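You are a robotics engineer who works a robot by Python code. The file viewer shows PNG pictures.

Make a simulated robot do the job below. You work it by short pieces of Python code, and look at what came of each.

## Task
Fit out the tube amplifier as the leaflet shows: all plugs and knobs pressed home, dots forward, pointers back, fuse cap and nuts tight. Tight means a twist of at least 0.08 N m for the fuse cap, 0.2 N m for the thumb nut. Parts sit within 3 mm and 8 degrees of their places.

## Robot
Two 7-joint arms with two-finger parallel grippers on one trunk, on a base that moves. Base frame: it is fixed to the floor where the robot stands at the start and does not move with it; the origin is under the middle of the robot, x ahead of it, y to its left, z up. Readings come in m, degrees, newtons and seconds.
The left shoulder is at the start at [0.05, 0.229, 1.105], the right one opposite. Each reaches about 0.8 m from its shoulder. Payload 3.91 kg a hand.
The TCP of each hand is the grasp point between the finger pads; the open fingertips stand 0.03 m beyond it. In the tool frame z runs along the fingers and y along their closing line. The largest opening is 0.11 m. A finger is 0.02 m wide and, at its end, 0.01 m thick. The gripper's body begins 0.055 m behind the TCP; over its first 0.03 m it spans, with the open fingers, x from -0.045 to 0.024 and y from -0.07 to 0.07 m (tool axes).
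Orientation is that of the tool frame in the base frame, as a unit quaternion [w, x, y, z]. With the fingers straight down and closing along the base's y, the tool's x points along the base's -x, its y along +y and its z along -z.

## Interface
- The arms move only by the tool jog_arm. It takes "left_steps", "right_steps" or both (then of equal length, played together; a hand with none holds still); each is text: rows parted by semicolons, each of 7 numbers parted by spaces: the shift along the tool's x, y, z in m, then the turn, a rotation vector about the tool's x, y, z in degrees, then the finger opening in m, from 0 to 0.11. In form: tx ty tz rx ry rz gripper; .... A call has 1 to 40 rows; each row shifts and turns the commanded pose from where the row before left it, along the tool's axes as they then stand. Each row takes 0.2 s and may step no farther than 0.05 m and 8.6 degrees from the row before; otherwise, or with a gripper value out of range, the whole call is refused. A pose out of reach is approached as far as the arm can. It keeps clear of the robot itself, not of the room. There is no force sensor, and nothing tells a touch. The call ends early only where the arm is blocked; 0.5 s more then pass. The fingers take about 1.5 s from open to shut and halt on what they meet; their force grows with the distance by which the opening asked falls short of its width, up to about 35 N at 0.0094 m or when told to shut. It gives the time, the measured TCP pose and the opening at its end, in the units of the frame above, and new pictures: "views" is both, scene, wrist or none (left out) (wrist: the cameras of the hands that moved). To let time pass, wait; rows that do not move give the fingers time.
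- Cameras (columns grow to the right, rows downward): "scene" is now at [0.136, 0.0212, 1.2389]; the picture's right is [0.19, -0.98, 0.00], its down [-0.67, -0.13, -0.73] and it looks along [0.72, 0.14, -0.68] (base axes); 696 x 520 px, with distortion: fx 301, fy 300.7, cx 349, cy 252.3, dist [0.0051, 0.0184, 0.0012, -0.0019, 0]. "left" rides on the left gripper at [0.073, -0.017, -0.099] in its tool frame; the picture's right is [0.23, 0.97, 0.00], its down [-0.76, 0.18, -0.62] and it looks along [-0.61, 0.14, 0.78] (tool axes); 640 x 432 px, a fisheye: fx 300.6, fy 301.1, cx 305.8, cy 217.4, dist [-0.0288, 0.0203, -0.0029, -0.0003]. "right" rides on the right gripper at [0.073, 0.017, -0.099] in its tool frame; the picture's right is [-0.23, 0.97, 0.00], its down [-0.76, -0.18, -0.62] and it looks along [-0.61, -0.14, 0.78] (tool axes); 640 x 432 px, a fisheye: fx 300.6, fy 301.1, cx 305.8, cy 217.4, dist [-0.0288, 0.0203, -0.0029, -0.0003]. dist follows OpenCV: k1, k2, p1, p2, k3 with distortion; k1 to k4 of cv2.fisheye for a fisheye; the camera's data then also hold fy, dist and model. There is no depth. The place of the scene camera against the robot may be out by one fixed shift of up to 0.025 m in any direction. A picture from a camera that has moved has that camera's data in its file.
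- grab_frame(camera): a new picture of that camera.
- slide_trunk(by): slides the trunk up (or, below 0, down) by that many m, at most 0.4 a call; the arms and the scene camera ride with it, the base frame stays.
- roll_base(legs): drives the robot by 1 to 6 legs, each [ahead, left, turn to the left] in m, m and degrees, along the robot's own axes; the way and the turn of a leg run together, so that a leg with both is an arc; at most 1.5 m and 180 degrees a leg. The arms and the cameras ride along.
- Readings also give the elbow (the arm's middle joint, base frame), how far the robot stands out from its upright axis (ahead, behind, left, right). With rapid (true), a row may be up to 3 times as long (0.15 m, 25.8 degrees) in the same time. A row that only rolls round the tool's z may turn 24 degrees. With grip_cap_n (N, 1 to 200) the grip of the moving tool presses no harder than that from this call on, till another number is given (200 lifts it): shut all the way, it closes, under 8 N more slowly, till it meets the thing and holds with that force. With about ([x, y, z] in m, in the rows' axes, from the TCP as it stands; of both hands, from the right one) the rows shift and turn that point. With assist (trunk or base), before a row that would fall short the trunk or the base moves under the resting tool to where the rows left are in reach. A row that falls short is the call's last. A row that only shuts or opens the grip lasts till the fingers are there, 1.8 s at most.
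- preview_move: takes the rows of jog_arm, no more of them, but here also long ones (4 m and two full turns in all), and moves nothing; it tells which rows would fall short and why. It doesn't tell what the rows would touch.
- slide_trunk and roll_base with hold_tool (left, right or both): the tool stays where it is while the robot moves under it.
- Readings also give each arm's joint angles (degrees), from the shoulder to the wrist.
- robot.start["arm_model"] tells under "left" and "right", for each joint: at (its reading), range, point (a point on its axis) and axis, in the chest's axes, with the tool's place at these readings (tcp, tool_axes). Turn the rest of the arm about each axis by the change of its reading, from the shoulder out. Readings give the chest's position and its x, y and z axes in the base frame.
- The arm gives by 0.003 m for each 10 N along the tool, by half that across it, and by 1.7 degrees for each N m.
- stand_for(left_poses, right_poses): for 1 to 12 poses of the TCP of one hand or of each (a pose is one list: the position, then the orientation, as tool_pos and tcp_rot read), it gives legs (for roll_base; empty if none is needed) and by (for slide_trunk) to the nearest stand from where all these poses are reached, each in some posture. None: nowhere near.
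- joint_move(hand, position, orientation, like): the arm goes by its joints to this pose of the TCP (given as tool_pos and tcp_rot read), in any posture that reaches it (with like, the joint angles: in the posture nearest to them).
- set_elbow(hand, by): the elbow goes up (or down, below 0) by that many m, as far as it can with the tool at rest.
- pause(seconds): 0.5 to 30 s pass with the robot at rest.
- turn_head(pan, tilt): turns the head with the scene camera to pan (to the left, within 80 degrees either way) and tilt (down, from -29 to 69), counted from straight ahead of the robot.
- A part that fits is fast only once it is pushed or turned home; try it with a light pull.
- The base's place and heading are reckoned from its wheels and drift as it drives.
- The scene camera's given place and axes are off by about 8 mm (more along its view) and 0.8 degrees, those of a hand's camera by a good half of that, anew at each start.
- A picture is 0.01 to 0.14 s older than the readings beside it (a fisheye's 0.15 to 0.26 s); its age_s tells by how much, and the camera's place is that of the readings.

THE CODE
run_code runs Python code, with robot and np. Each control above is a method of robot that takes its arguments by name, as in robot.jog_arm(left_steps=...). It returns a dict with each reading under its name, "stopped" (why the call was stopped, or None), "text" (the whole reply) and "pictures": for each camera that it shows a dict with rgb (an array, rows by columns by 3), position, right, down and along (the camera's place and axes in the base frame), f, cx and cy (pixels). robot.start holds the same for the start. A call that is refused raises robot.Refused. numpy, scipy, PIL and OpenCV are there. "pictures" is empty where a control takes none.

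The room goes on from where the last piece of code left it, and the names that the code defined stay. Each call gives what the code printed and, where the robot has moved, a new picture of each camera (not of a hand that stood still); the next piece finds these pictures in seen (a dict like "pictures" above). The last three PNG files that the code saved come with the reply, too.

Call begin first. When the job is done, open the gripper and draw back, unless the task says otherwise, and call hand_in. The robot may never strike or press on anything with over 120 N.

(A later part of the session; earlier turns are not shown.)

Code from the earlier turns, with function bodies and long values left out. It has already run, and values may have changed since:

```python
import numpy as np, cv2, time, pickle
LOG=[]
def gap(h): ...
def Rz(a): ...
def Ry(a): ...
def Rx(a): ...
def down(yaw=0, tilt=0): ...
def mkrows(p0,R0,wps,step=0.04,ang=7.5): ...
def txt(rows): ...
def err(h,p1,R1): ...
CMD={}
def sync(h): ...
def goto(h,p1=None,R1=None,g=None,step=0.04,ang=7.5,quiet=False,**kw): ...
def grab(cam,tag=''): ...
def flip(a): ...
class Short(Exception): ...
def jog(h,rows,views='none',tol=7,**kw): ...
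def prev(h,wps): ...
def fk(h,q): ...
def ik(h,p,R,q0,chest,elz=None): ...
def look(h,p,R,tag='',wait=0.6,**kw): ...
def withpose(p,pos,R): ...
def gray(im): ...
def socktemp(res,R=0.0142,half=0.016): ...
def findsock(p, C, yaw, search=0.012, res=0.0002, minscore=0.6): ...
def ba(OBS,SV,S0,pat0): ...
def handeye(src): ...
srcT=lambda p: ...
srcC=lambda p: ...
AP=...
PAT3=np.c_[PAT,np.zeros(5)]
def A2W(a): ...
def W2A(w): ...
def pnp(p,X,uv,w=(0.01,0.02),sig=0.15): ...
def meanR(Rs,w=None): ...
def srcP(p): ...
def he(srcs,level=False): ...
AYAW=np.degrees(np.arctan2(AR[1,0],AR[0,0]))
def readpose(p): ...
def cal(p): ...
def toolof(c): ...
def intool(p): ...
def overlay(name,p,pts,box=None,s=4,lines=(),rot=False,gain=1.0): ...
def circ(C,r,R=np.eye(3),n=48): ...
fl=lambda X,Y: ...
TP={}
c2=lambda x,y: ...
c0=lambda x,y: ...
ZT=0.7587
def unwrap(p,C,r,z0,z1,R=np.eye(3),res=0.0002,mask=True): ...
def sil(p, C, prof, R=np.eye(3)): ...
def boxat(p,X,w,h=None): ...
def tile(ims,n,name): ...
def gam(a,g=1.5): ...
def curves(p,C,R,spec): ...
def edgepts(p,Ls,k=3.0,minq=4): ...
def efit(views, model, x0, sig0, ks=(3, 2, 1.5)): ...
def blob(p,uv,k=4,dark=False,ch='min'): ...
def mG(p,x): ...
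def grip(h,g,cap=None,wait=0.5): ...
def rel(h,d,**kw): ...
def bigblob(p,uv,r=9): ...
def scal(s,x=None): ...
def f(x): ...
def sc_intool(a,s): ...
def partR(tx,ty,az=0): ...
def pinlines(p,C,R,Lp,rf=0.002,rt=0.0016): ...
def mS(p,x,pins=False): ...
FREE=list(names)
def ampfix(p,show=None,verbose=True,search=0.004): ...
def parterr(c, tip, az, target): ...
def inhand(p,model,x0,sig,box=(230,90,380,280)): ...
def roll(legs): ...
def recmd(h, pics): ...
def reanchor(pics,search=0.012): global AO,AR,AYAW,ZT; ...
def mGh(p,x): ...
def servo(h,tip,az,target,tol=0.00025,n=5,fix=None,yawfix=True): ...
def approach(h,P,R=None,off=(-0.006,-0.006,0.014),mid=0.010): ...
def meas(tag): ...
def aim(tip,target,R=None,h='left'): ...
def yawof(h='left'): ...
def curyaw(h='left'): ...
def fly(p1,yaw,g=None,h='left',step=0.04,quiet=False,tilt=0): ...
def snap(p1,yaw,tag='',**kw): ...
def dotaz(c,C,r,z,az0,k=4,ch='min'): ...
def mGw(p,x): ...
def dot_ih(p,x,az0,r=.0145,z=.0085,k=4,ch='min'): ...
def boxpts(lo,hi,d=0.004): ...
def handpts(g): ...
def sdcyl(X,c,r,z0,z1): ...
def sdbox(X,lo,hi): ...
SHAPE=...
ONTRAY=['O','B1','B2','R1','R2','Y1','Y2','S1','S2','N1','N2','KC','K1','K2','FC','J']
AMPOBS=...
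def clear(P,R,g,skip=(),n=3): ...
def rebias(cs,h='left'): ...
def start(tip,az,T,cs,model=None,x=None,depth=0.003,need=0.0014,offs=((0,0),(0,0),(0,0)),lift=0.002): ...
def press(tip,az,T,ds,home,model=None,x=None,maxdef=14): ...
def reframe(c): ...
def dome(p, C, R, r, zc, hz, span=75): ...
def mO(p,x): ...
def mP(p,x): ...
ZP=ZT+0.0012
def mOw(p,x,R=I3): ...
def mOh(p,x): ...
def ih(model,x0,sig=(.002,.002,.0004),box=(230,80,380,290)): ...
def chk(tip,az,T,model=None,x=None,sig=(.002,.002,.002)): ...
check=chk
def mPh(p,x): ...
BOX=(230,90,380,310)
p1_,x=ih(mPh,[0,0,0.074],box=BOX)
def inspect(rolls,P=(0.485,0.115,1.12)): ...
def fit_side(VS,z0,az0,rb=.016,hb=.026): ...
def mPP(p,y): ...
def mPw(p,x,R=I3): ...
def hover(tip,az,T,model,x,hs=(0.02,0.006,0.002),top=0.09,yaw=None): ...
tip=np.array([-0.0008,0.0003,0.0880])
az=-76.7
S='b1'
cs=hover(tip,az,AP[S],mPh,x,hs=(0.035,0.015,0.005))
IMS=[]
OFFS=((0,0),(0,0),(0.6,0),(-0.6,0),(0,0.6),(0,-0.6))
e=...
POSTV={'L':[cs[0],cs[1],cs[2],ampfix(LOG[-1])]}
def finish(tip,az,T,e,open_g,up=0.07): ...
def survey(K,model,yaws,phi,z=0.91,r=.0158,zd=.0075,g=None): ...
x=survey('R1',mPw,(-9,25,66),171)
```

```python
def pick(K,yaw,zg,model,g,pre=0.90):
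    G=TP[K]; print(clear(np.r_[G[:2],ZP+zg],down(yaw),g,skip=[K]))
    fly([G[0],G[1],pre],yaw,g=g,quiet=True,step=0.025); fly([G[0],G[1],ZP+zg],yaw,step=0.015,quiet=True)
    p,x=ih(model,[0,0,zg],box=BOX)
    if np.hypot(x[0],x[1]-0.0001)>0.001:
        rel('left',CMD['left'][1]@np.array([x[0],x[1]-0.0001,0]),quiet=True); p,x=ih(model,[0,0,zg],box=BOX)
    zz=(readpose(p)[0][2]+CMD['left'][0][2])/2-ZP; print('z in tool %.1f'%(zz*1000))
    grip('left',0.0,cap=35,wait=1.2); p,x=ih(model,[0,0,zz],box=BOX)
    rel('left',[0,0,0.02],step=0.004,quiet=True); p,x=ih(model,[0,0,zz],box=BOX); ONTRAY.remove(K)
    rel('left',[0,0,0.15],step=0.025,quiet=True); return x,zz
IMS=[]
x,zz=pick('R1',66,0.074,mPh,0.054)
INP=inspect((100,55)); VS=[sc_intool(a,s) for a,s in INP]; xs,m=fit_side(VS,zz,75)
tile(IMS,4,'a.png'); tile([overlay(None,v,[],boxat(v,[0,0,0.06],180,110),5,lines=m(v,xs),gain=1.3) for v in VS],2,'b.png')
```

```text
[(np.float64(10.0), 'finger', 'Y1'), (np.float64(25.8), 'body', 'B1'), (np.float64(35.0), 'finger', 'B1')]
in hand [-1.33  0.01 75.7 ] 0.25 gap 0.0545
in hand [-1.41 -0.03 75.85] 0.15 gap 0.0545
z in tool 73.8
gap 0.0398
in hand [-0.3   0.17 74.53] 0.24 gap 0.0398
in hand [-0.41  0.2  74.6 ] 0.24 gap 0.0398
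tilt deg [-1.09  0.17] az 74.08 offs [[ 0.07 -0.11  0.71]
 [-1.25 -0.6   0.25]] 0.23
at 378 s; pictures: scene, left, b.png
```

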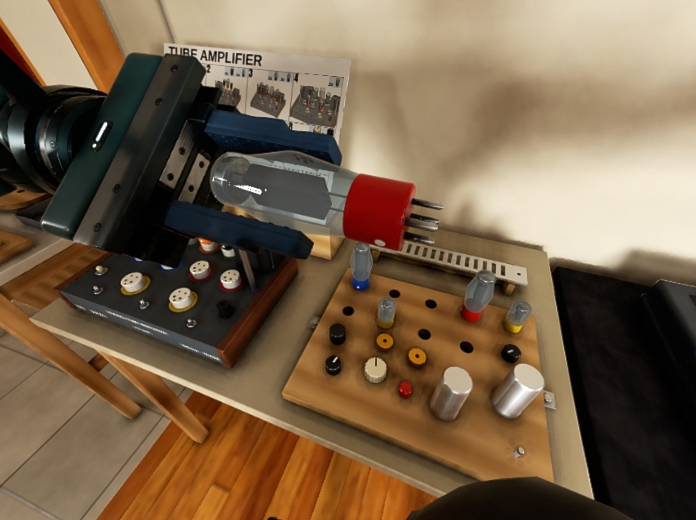

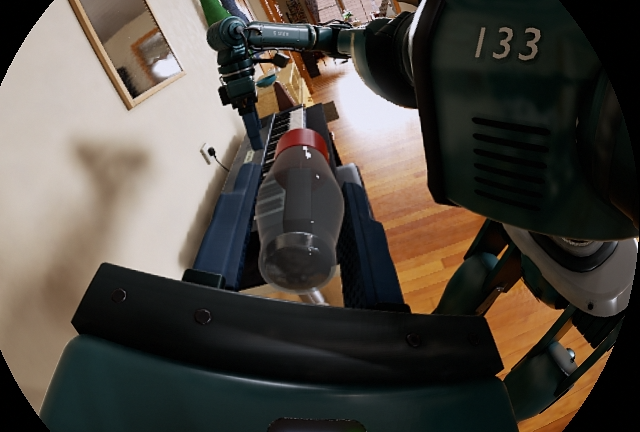

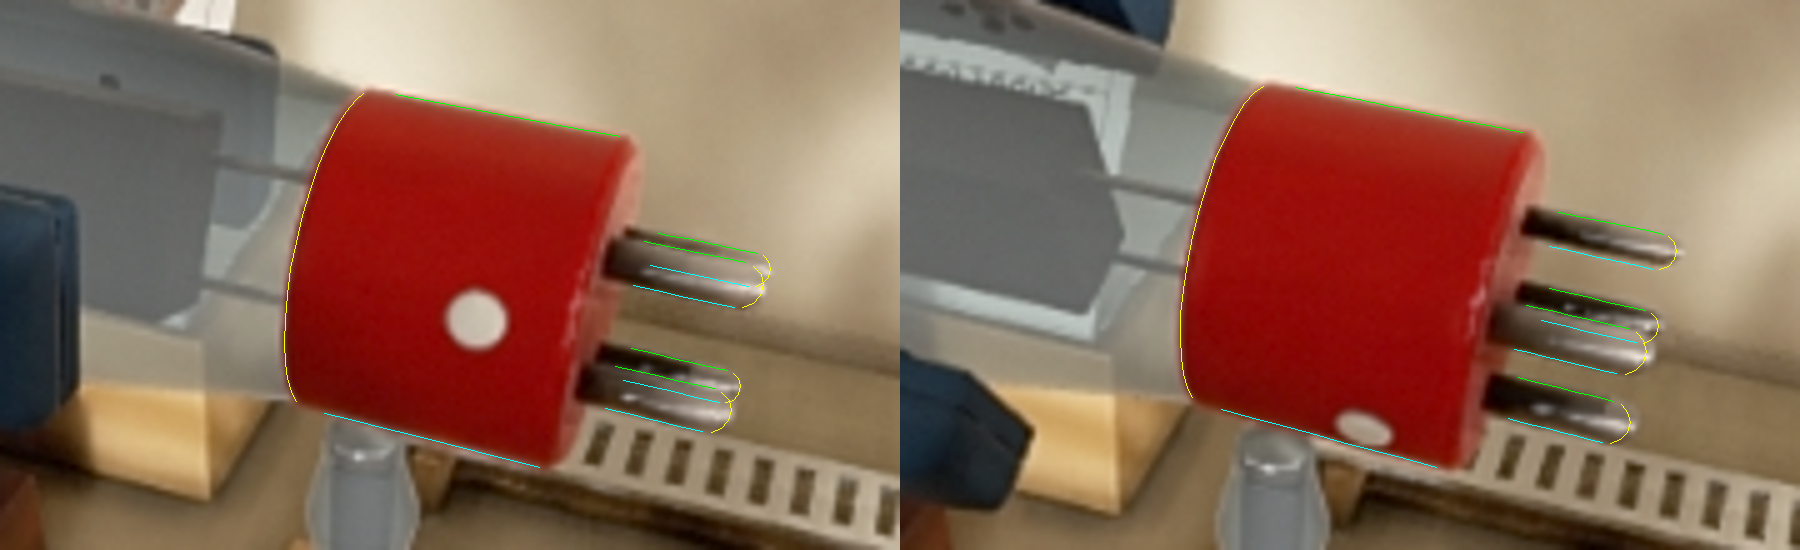

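```python
def back(y): 
    goto('left',[0.58,0.14,1.07],Rx(-40)@down(y),quiet=True); goto('left',[0.61,0.20,1.075],down(y),quiet=True)
back(60); IMS=[]
p,x=ih(mPh,x,box=BOX)
tip=np.array([0.0,0.00015,0.0882]); az=74.1; S='r2'
print(clear(aim(tip,AP[S]+[0,0,-.0145],down(AYAW+az)),down(AYAW+az),0.047))
fly([0.62,0.33,1.07],AYAW+az)
cs=hover(tip,az,AP[S],mPh,x,hs=(0.035,0.015,0.005)); POSTV['R']=list(cs)
if start(tip,az,AP[S],cs,mPh,x,offs=OFFS,need=0.0018):
    e=press(tip,az,AP[S],(8,14,18,21,23),14.9,mPh,x,maxdef=7)
tile(IMS[-4:],4,'b.png')
```

```text
in hand [-0.03 -0.02 74.52] 0.35 gap 0.0398
[(np.float64(2.4), 'finger', 'trafo'), (np.float64(14.4), 'body', 'postR'), (np.float64(24.3), 'finger', 'postR')]
at [0.618  0.3304 1.0683] yaw 64.6 q [106.3, 64.2, -82.5, 107.6, -76.1, 109.0, -69.4]
tip-target mm [-0.62 -0.29 35.27] yaw err -0.11 lean [ 0.03 -0.28] | cmd-actual z -0.3
tip-target mm [ 0.05 -0.64 14.88] yaw err -0.08 lean [ 0.03 -0.29] | cmd-actual z 0.1
tip-target mm [-0.22 -0.19  4.34] yaw err -0.11 lean [-0.01 -0.27] | cmd-actual z 0.7
   in hand [-0.29  0.08 74.75]
used ['yR'] rms 0.04 dx [ 0.5 -0.2 -0.3] [-0.02 -0.03 -0.01]
[91.1, 60.0, -92.6, 102.1, -90.0, 88.5, -73.4] 0.04203163622963868
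rebias [-0.36 -0.76 -0.17]
tip-target mm [ 0.08  0.63 -3.47] yaw err -0.13 lean [ 0.02 -0.28] | cmd-actual z 0.5
   in hand [-0.24  0.11 74.62]
tip-target mm [ 0.38 -0.02 -8.52] yaw err -0.14 lean [ 0.09 -0.27] | cmd-actual z 0.5
   in hand [-0.12  0.11 74.47]
tip-target mm [  0.15   0.34 -14.2 ] yaw err -0.14 lean [-0.32 -0.25] | cmd-actual z 0.2
   in hand [-0.36  0.03 74.77]
tip-target mm [  0.61   0.49 -14.35] yaw err -0.05 lean [-0.3 -0.1] | cmd-actual z -3.7
   in hand [ 0.08 -0.03 74.48]
tip-target mm [  0.63   0.47 -14.32] yaw err -0.05 lean [-0.3  -0.11] | cmd-actual z -6.7
   in hand [ 0.16 -0.08 74.31]
tip-target mm [  0.63   0.55 -14.41] yaw err -0.05 lean [-0.26 -0.16] | cmd-actual z -8.6
   in hand [ 0.09 -0.   74.48]
at 399 s; pictures: scene, left
```

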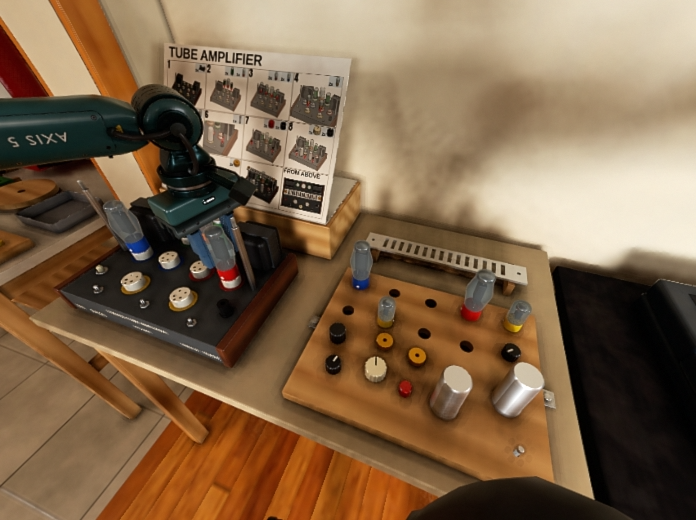

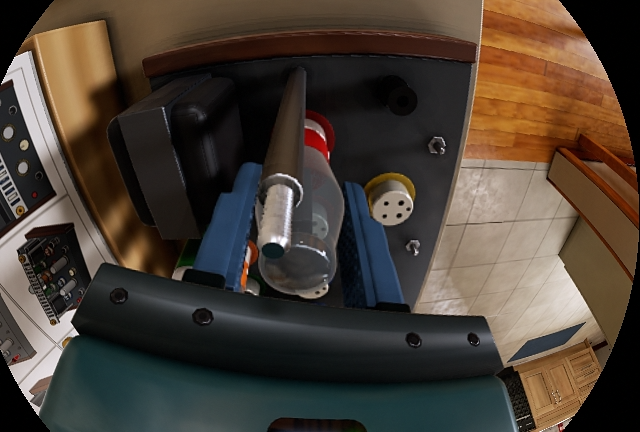

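```python
POSTV['R'].append(ampfix(LOG[-1]))
finish(tip,az,AP[S],e,0.047); FREE.remove(S); AMPOBS[S]=(AP[S][:2],SHAPE['B'])
goto('left',[*CMD['left'][0][:2],1.04],quiet=True)
for s in ('b2','r1'):
    for d in (25,40,55,70): print(s,d,clear(A2W(AP[s]+[0,0,0.074]),down(AYAW+d),0.047,n=2))
fly([0.68,0.18,1.04],40,g=0.054)
fly([TP['B1'][0],TP['B1'][1],0.98],0)
x=survey('B1',mPw,(-9,35),171.5)
```

```text
used ['yR'] rms 0.06 dx [-0.1  0.1 -0.3] [-0.01 -0.   -0.  ]
tip-target mm [  0.68   0.24 -14.02] yaw err -0.00 lean [-0.21  0.09] | cmd-actual z 2.0
PULL moved 0.38 mm
gap 0.0465
b2 25 [(np.float64(4.2), 'finger', 'b1'), (np.float64(20.2), 'finger', 'O')]
b2 40 [(np.float64(11.5), 'finger', 'b1'), (np.float64(15.8), 'finger', 'O')]
b2 55 [(np.float64(16.5), 'finger', 'O'), (np.float64(21.6), 'finger', 'b1')]
b2 70 [(np.float64(16.5), 'finger', 'O'), (np.float64(16.9), 'finger', 'gL')]
r1 25 [(np.float64(4.2), 'finger', 'r2'), (np.float64(24.0), 'body', 'r2')]
r1 40 [(np.float64(11.5), 'finger', 'r2'), (np.float64(20.4), 'finger', 'gR')]
r1 55 [(np.float64(13.9), 'finger', 'gR'), (np.float64(21.6), 'finger', 'r2')]
r1 70 [(np.float64(13.6), 'finger', 'gR'), (np.float64(21.8), 'cam', 'postR')]
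at [0.6808 0.1811 1.0403] yaw 40.0 q [101.4, 37.5, -83.6, 95.4, -79.8, 102.5, -80.5]
at [0.7444 0.1009 0.9809] yaw 0.0 q [94.6, 20.0, -85.9, 75.3, -87.2, 96.7, -124.2]
B1 [743.97 100.35 759.85] 0.47
   [744.08 100.31 759.76] (array([170.1 ,   6.62]), 69)
   [743.28 100.94 756.1 ] (array([162.38,   2.04]), 51)
at 412 s; pictures: scene, left, a.png
```

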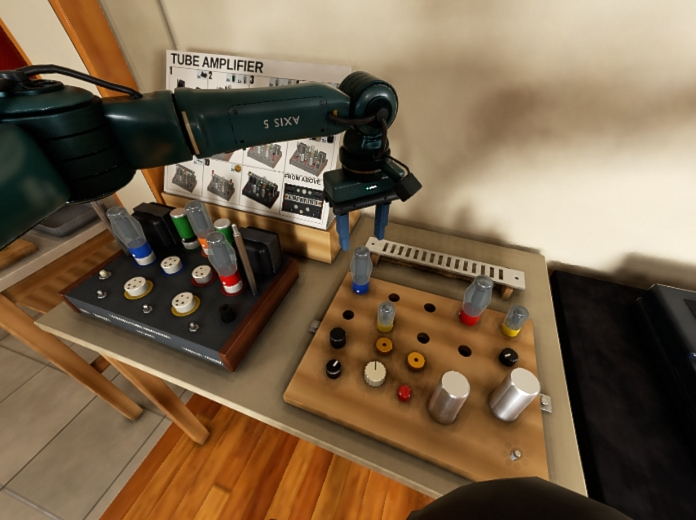

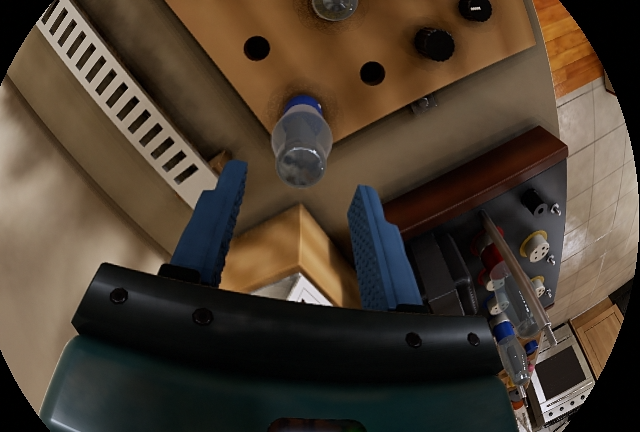

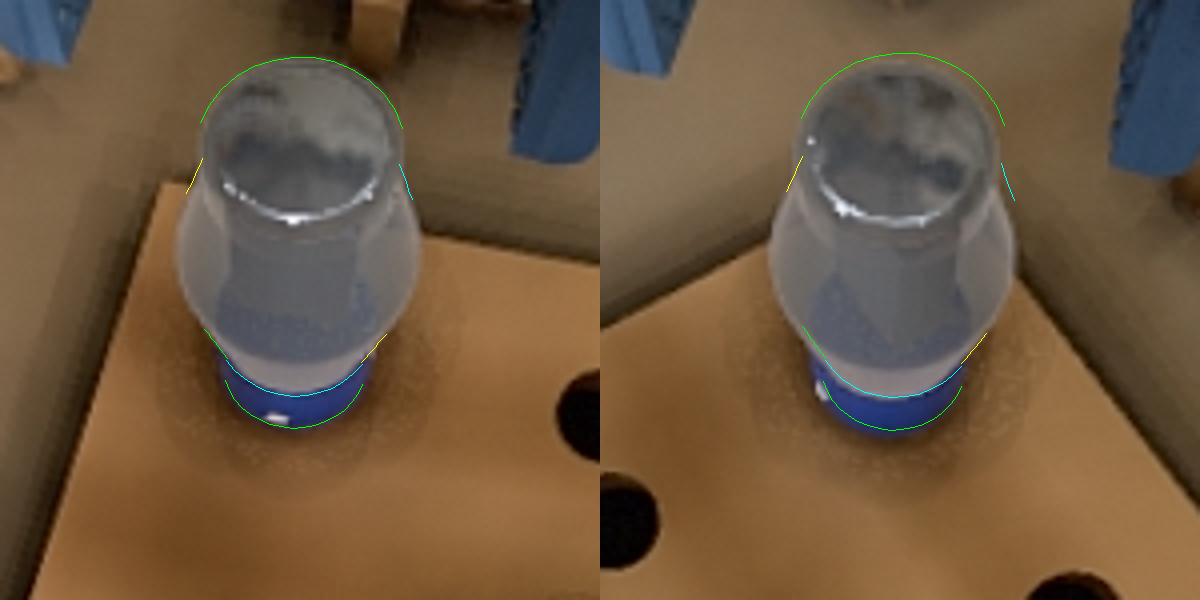

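```python
IMS=[]
x,zz=pick('B1',31.5,0.074,mPh,0.054)
goto('left',[0.70,0.14,1.07],quiet=True); fly([0.61,0.30,1.07],31.5,quiet=True)
p,x=ih(mPh,x,box=BOX); print(dot_ih(p,x,40,r=.0162,z=.008))
tip=np.array([x[0]+0.0004,0.00015,zz+0.0143]); az=40; S='b2'
fly([0.63,0.44,1.07],AYAW+az,quiet=True)
cs=hover(tip,az,AP[S],mPh,x,hs=(0.035,0.015,0.005))
if start(tip,az,AP[S],cs,mPh,x,offs=OFFS,need=0.0018):
    e=press(tip,az,AP[S],(8,14,18,21,23),15.3,mPh,x,maxdef=7)
tile(IMS[-3:],4,'c.png')
```

```text
[(np.float64(45.2), 'finger', 'tray'), (np.float64(70.8), 'body', 'trafo'), (np.float64(73.8), 'finger', 'Y1')]
in hand [-0.15  0.54 74.52] 0.46 gap 0.0547
z in tool 73.8
gap 0.0393
in hand [-0.26  0.13 74.53] 0.36 gap 0.0393
in hand [-0.37  0.16 74.47] 0.41 gap 0.0393
in hand [-0.51  0.13 74.52] 0.31 gap 0.0393
(array([48.13,  2.85]), 95, array([323.54, 141.53]))
tip-target mm [ 0.45 -1.43 34.21] yaw err -0.14 lean [-0.07 -0.04] | cmd-actual z 0.8
tip-target mm [ 0.26 -0.2  14.24] yaw err -0.14 lean [-0.07 -0.03] | cmd-actual z 0.8
tip-target mm [0.41 0.71 4.23] yaw err -0.13 lean [-0.12 -0.01] | cmd-actual z 0.8
   in hand [-0.17  0.02 73.96]
used ['r1', 'yL'] rms 0.06 dx [ 0.1 -0.4  0.6] [-0.01 -0.01  0.05]
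[90.4, 67.2, -92.7, 84.1, -89.6, 87.7, -132.6] 0.05673132525288307
rebias [ 0.18 -0.38 -0.77]
tip-target mm [ 0.93  0.47 -3.32] yaw err -0.12 lean [-0.16 -0.03] | cmd-actual z 0.3
   in hand [-0.15  0.03 73.92]
tip-target mm [ 0.87  0.45 -7.72] yaw err -0.10 lean [-0.1   0.02] | cmd-actual z -0.3
   in hand [-0.26  0.02 74.03]
tip-target mm [  0.58  -0.24 -13.19] yaw err -0.10 lean [-0.25 -0.1 ] | cmd-actual z -0.8
   in hand [-0.42  0.05 74.19]
tip-target mm [  1.16   0.36 -14.97] yaw err -0.09 lean [-0.41  0.17] | cmd-actual z -3.0
   in hand [ 0.02 -0.   73.79]
tip-target mm [  1.25   0.41 -14.95] yaw err -0.11 lean [-0.48  0.11] | cmd-actual z -6.0
   in hand [ 0.02 -0.02 73.75]
tip-target mm [  1.45   0.56 -14.95] yaw err -0.11 lean [-0.63 -0.05] | cmd-actual z -8.0
   in hand [ 0.17  0.02 73.64]
at 442 s; pictures: scene, left, c.png
```

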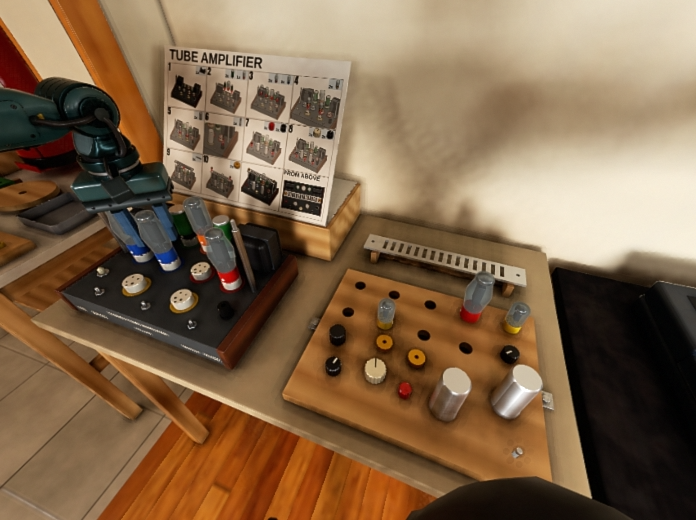

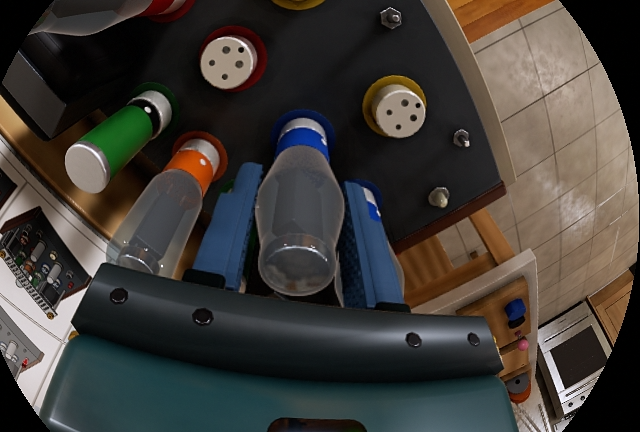

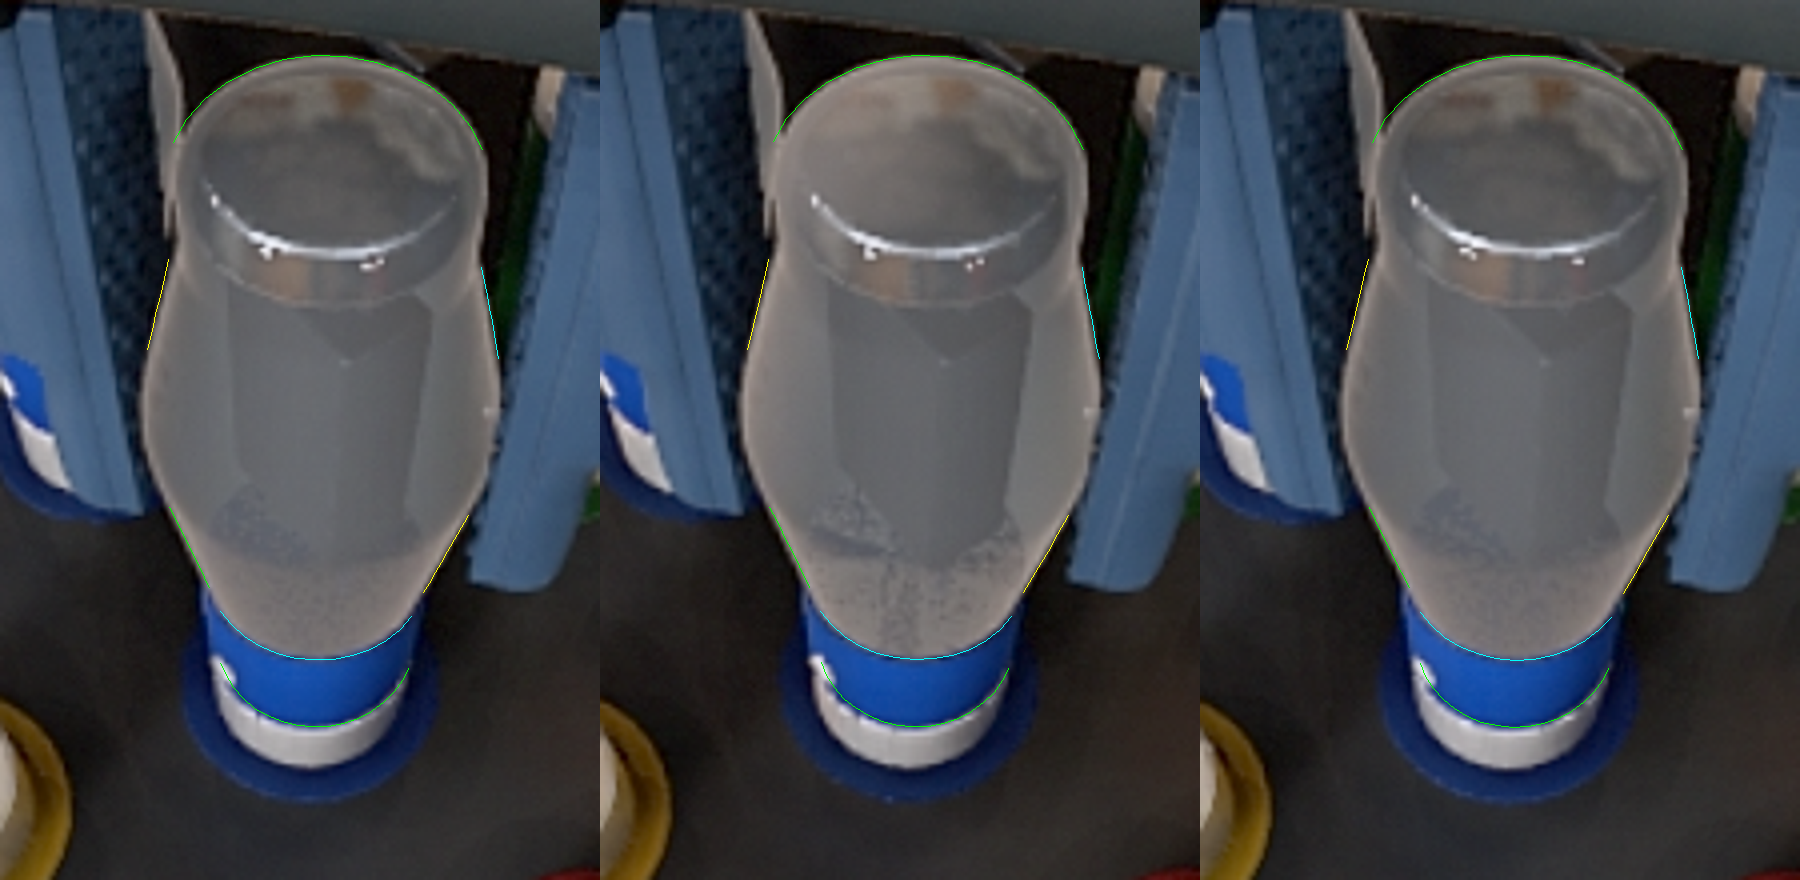

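```python
finish(tip,az,AP[S],e,0.049); FREE.remove(S); AMPOBS[S]=(AP[S][:2],SHAPE['B'])
goto('left',[*CMD['left'][0][:2],1.04],quiet=True)
fly([0.66,0.15,1.04],10,g=0.054)
r=prev('left',[([TP['R2'][0],TP['R2'][1],0.96],down(-30)),([TP['R2'][0],TP['R2'][1],0.91],down(-50)),([TP['R2'][0],TP['R2'][1],0.834],down(-50))])
```

```text
tip-target mm [  1.08   0.33 -14.94] yaw err -0.15 lean [-0.39  0.24] | cmd-actual z 2.4
PULL moved 0.01 mm
gap 0.0485
at [0.6593 0.1508 1.0396] yaw 10.0 q [102.6, 35.2, -84.0, 99.4, -77.8, 101.2, -104.0]
every row is in reach
at 451 s; pictures: scene, left
```

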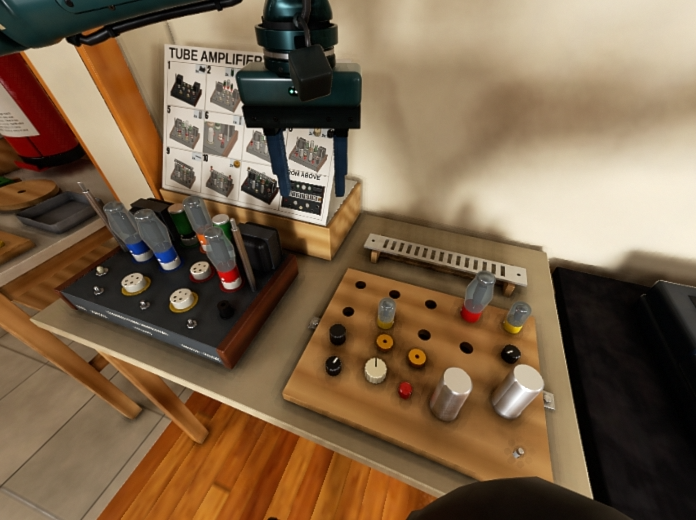

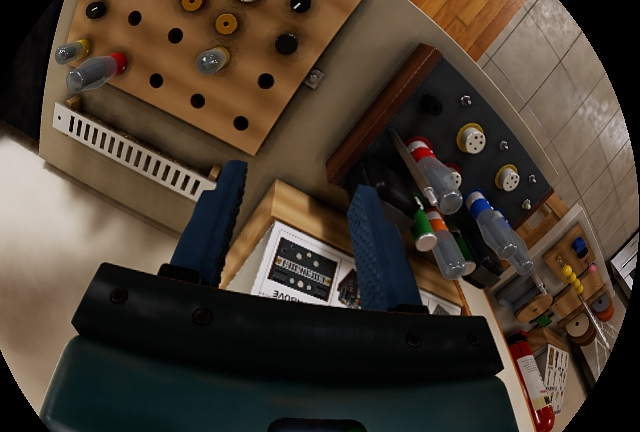

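```python
IMS=[]
fly([TP['R2'][0],TP['R2'][1],0.96],-30)
x=survey('R2',mPw,(-20,-45),81.5)
x,zz=pick('R2',-45,0.074,mPh,0.054)
goto('left',[0.64,0.05,1.03],down(20),quiet=True)
INP=inspect((80,35)); VS=[sc_intool(a,s) for a,s in INP]; xs,m=fit_side(VS,zz,53.5)
tile([overlay(None,v,[],boxat(v,[0,0,0.06],180,110),5,lines=m(v,xs),gain=1.3) for v in VS],2,'b.png')
```

```text
at [ 0.7095 -0.0985  0.9593] yaw -30.0 q [94.5, -12.6, -88.2, 51.3, -87.2, 93.3, -146.0]
R2 [ 710.03 -101.21  758.04] 0.38
   [ 709.42 -101.14  758.73] (array([ 47.38, -24.68]), 26)
   [ 710.29 -101.31  758.71] (array([109.43,  34.89]), 28)
[(np.float64(16.5), 'finger', 'Y2'), (np.float64(40.9), 'finger', 'K2'), (np.float64(45.2), 'finger', 'tray')]
in hand [-1.46  0.53 74.5 ] 0.31 gap 0.0543
in hand [-0.06 -0.06 74.74] 0.31 gap 0.0543
z in tool 74.0
gap 0.0397
in hand [-0.01  0.08 74.74] 0.36 gap 0.0397
in hand [-0.37  0.17 75.41] 0.28 gap 0.0397
tilt deg [ 0.67 -0.5 ] az 57.49 offs [[-0.94 -3.06 -0.13]
 [-2.68 -0.98  0.15]] 0.25
at 475 s; pictures: scene, left, a.png, b.png
```

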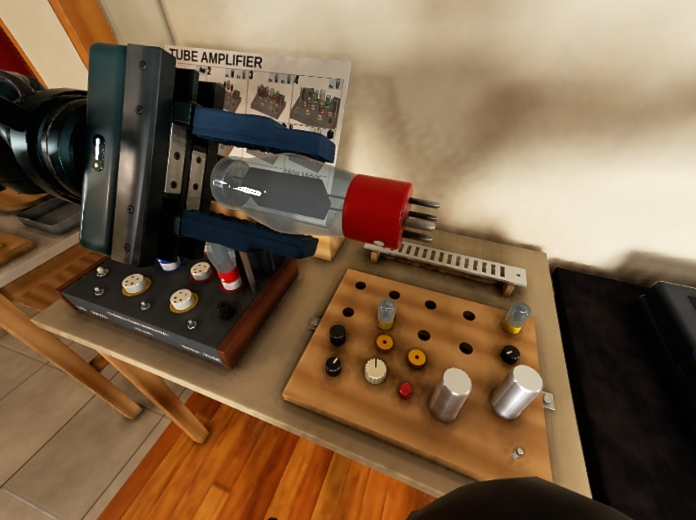

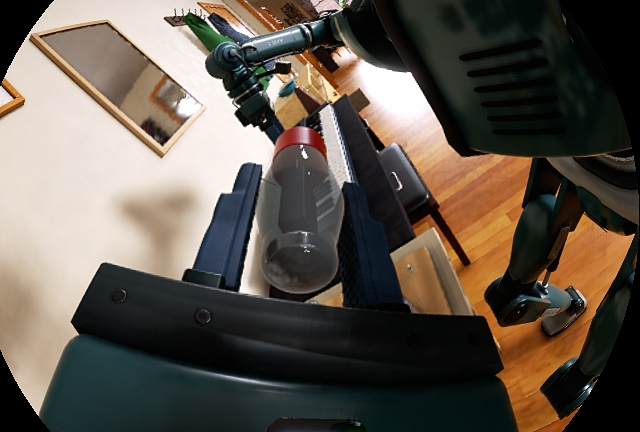

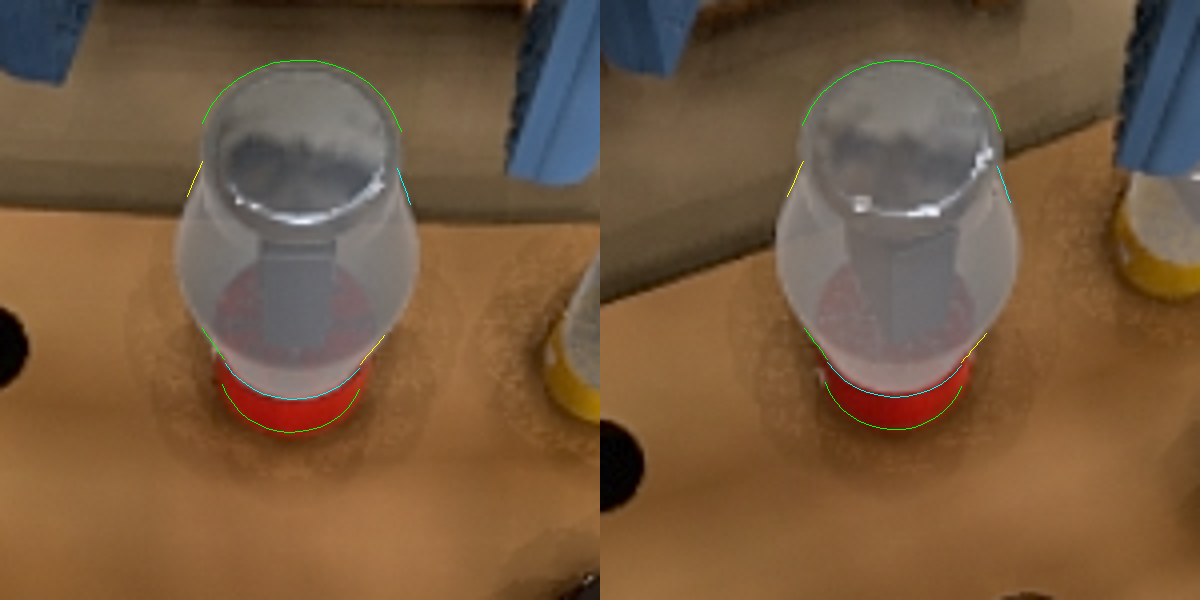

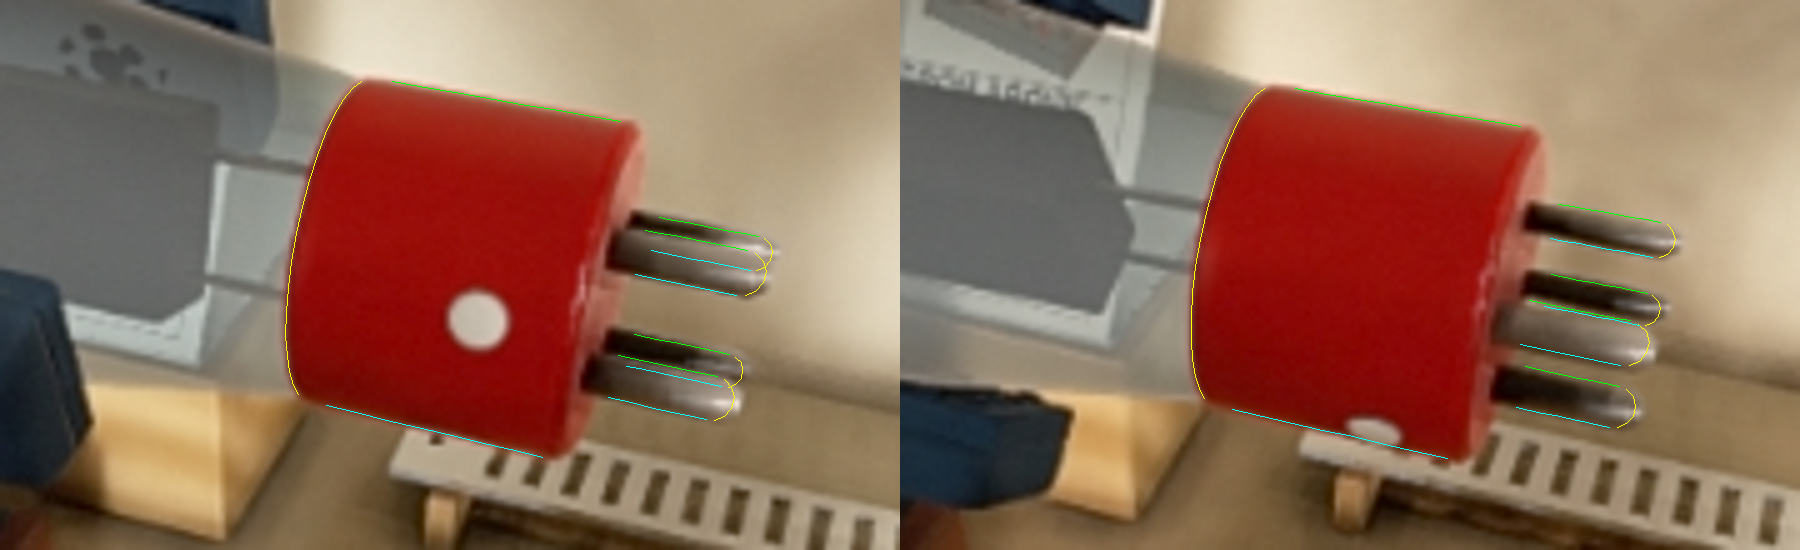

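```python
back(45); IMS=[]
p,x=ih(mPh,x,box=BOX)
tip=np.array([0.0002,0.0001,0.0884]); az=57.5; S='r1'
print(clear(aim(tip,AP[S]+[0,0,-.0145],down(AYAW+az)),down(AYAW+az),0.049))
fly([0.62,0.38,1.07],AYAW+az)
cs=hover(tip,az,AP[S],mPh,x,hs=(0.035,0.015,0.005))
if start(tip,az,AP[S],cs,mPh,x,offs=OFFS,need=0.0018):
    e=press(tip,az,AP[S],(8,14,18,21,23),15.3,mPh,x,maxdef=7)
tile(IMS[-3:],4,'c.png')
```

```text
in hand [ 0.22  0.04 74.89] 0.4 gap 0.0393
[(np.float64(12.3), 'finger', 'gR'), (np.float64(23.4), 'finger', 'r2'), (np.float64(23.9), 'body', 'b2')]
at [0.6188 0.3803 1.068 ] yaw 48.0 q [106.9, 69.3, -82.1, 103.5, -78.1, 111.4, -95.2]
tip-target mm [ 0.43  1.18 33.51] yaw err -0.11 lean [ 0.04 -0.09] | cmd-actual z 1.5
tip-target mm [-0.53  0.56 14.6 ] yaw err -0.14 lean [ 0.05 -0.06] | cmd-actual z 0.4
tip-target mm [-0.37  0.61  4.16] yaw err -0.12 lean [ 0.05 -0.07] | cmd-actual z 0.8
   in hand [ 0.52 -0.17 74.43]
used ['yL', 'yR'] rms 0.06 dx [-0.1 -0.2  0. ] [-0.02  0.01 -0.05]
[90.0, 64.9, -91.6, 95.0, -90.2, 88.5, -102.0] 0.06436494475649955
rebias [ 0.03  0.67 -0.91]
tip-target mm [-0.5  -1.22 -0.5 ] yaw err -0.15 lean [-0.01 -0.15] | cmd-actual z -2.5
   in hand [ 0.51 -0.17 74.45]
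tip-target mm [-0.57 -1.28  2.06] yaw err -0.15 lean [-0.06 -0.08] | cmd-actual z -0.1
rebias [-0.22 -0.32  0.01]
tip-target mm [ 0.33 -0.14 -0.5 ] yaw err -0.10 lean [-0.03 -0.05] | cmd-actual z -2.5
   in hand [ 0.49 -0.16 74.44]
tip-target mm [-0.99 -0.34  2.11] yaw err -0.13 lean [-0.   -0.15] | cmd-actual z -0.1
rebias [-0.22 -0.08  0.02]
tip-target mm [ 1.39 -0.42 -0.47] yaw err -0.12 lean [ 0.01 -0.16] | cmd-actual z -2.5
   in hand [ 0.51 -0.17 74.42]
tip-target mm [ 1.05 -0.39  3.03] yaw err -0.16 lean [ 0.1 -0.1] | cmd-actual z -1.0
rebias [ 0.09 -0.11  0.17]
tip-target mm [ 0.24 -0.03 -0.85] yaw err -0.12 lean [-0.19 -0.23] | cmd-actual z -2.1
   in hand [ 0.46 -0.15 74.49]
tip-target mm [-0.21 -0.09  2.27] yaw err -0.15 lean [ 0.08 -0.05] | cmd-actual z -0.3
rebias [ 0.07 -0.04  0.04]
tip-target mm [-0.07  0.06 -0.67] yaw err -0.14 lean [-0.01 -0.12] | cmd-actual z -2.3
   in hand [ 0.45 -0.16 74.51]
tip-target mm [0.34 0.49 2.79] yaw err -0.14 lean [-0.01 -0.14] | cmd-actual z -0.8
rebias [ 0.03 -0.05  0.1 ]
tip-target mm [ 0.13 -0.82 -0.46] yaw err -0.12 lean [-0.05 -0.13] | cmd-actual z -2.5
   in hand [ 0.42 -0.17 74.5 ]
tip-target mm [-0.3  -0.93  3.12] yaw err -0.15 lean [ 0.   -0.08] | cmd-actual z -1.1
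at 507 s; pictures: scene, left, c.png
```

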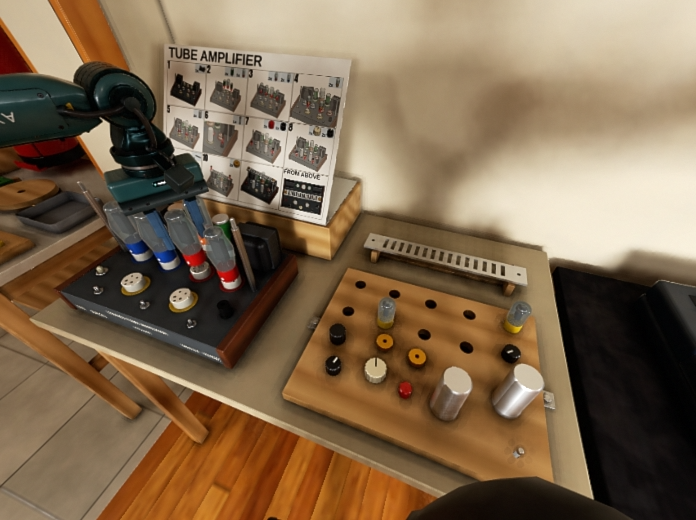

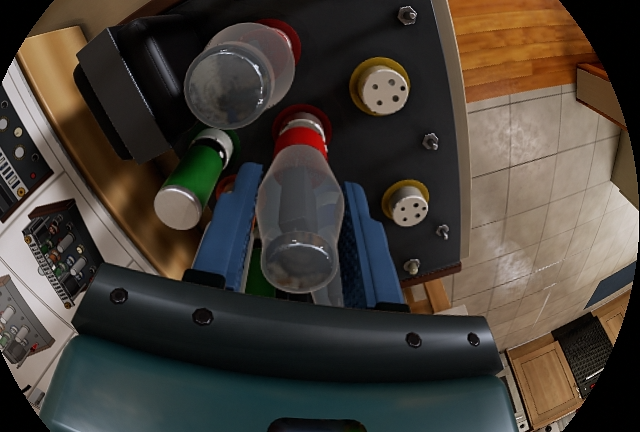

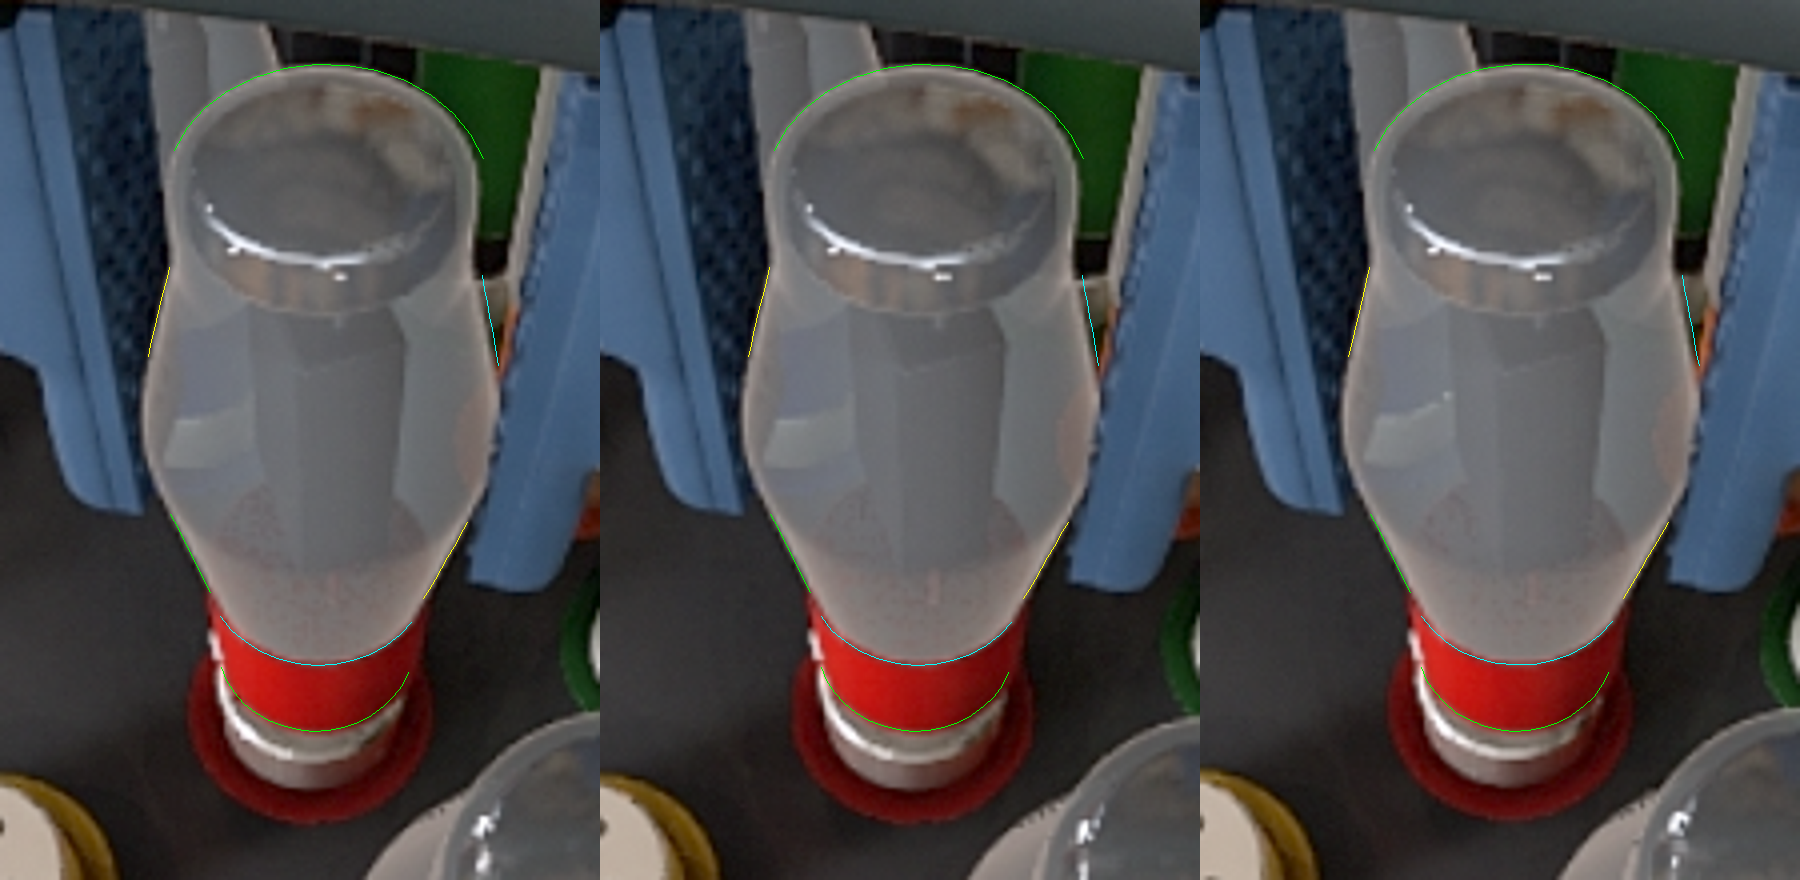

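```python
def mPt(p,x): return mPw(p,x,partR(x[3],x[4]))
IMS=[]
for q in [p1_]+[q for q in LOG if q['cam']=='left'][-22:][::3]:
    xx,inf,im=inhand(q,mPt,[0,0,.0745,0,0],(.002,.002,.0005,.03,.03),BOX); R_=partR(xx[3],xx[4]); print(q['i'],q['tag'],(xx[:3]*1000).round(2),np.degrees(xx[3:]).round(2),inf['med'],'tip',((xx[:3]+R_@[0,0,-.014])*1000).round(2)); IMS.append(im)
tile(IMS[-2:],2,'a.png')
```

```text
154  [-0.8  -0.08 74.57] [0.19 0.35] 0.15 tip [-0.72 -0.13 88.57]
213  [-1.36  0.63 75.2 ] [0.07 0.73] 0.23 tip [-1.18  0.61 89.2 ]
216  [ 0.03 -0.04 76.09] [0.39 1.29] 0.21 tip [ 0.34 -0.13 90.09]
221  [ 0.82 -0.86 75.63] [0.94 1.07] 0.17 tip [ 1.08 -1.09 89.63]
224  [ 0.33 -0.59 75.55] [0.7  0.67] 0.24 tip [ 0.49 -0.76 89.55]
227  [ 0.25 -0.6  75.27] [0.64 0.39] 0.23 tip [ 0.35 -0.76 89.27]
230  [ 0.3  -0.53 75.69] [0.7 0.8] 0.22 tip [ 0.49 -0.7  89.69]
233  [ 0.26 -0.66 75.14] [0.63 0.27] 0.24 tip [ 0.33 -0.81 89.14]
236  [ 0.18 -0.59 75.37] [0.65 0.4 ] 0.25 tip [ 0.28 -0.75 89.37]
at 507 s; pictures: a.png
```

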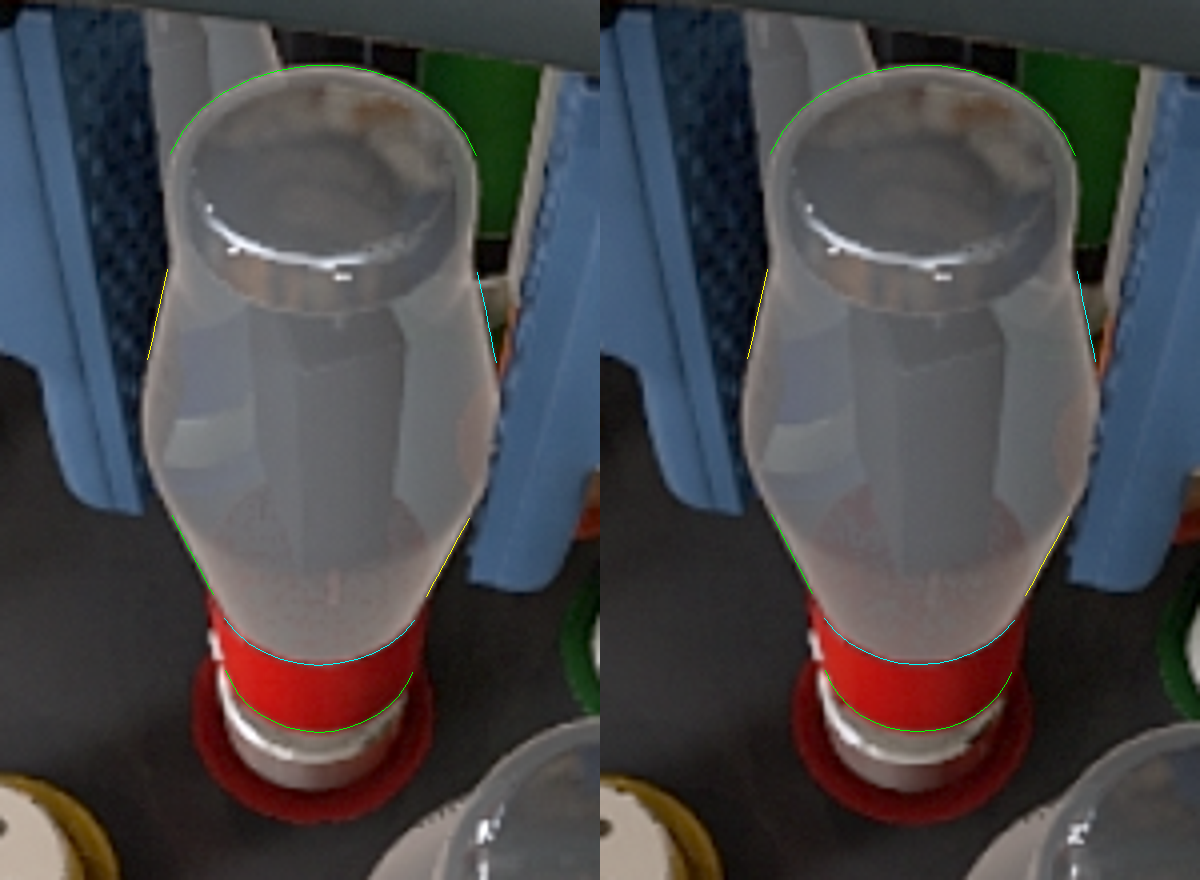

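```python
tip=np.array([0.0009,-0.0008,0.0879]); IMS=[]
if start(tip,az,AP[S],cs,mPh,x,offs=OFFS,need=0.0016):
    e=press(tip,az,AP[S],(8,14,18,21,23),15.3,mPh,x,maxdef=7)
tile(IMS[-3:],4,'c.png')
```

```text
rebias [-0.04 -0.05  0.12]
tip-target mm [ 0.24 -1.18  0.  ] yaw err -0.17 lean [-0.1   0.09] | cmd-actual z -3.0
   in hand [ 0.42 -0.16 74.5 ]
tip-target mm [-0.27 -0.6   3.14] yaw err -0.15 lean [ 0.03 -0.11] | cmd-actual z -1.1
rebias [-0.03 -0.07  0.11]
tip-target mm [ 0.03  0.13 -2.  ] yaw err -0.10 lean [ 0.04 -0.24] | cmd-actual z -1.0
   in hand [ 0.4  -0.15 74.53]
tip-target mm [-0.02 -0.02 -6.34] yaw err -0.13 lean [-0.07  0.14] | cmd-actual z -1.7
   in hand [ 0.38 -0.13 74.6 ]
tip-target mm [ -0.05  -0.14 -12.74] yaw err -0.12 lean [-0.05  0.13] | cmd-actual z -1.3
   in hand [ 0.3  -0.14 74.63]
tip-target mm [  0.44  -0.25 -13.7 ] yaw err -0.10 lean [ 0.05 -0.19] | cmd-actual z -4.3
   in hand [ 0.18 -0.07 74.82]
tip-target mm [  0.55  -0.24 -13.79] yaw err -0.07 lean [ 0.02 -0.18] | cmd-actual z -7.2
   in hand [ 0.22 -0.07 74.78]
at 519 s; pictures: scene, left, c.png
```

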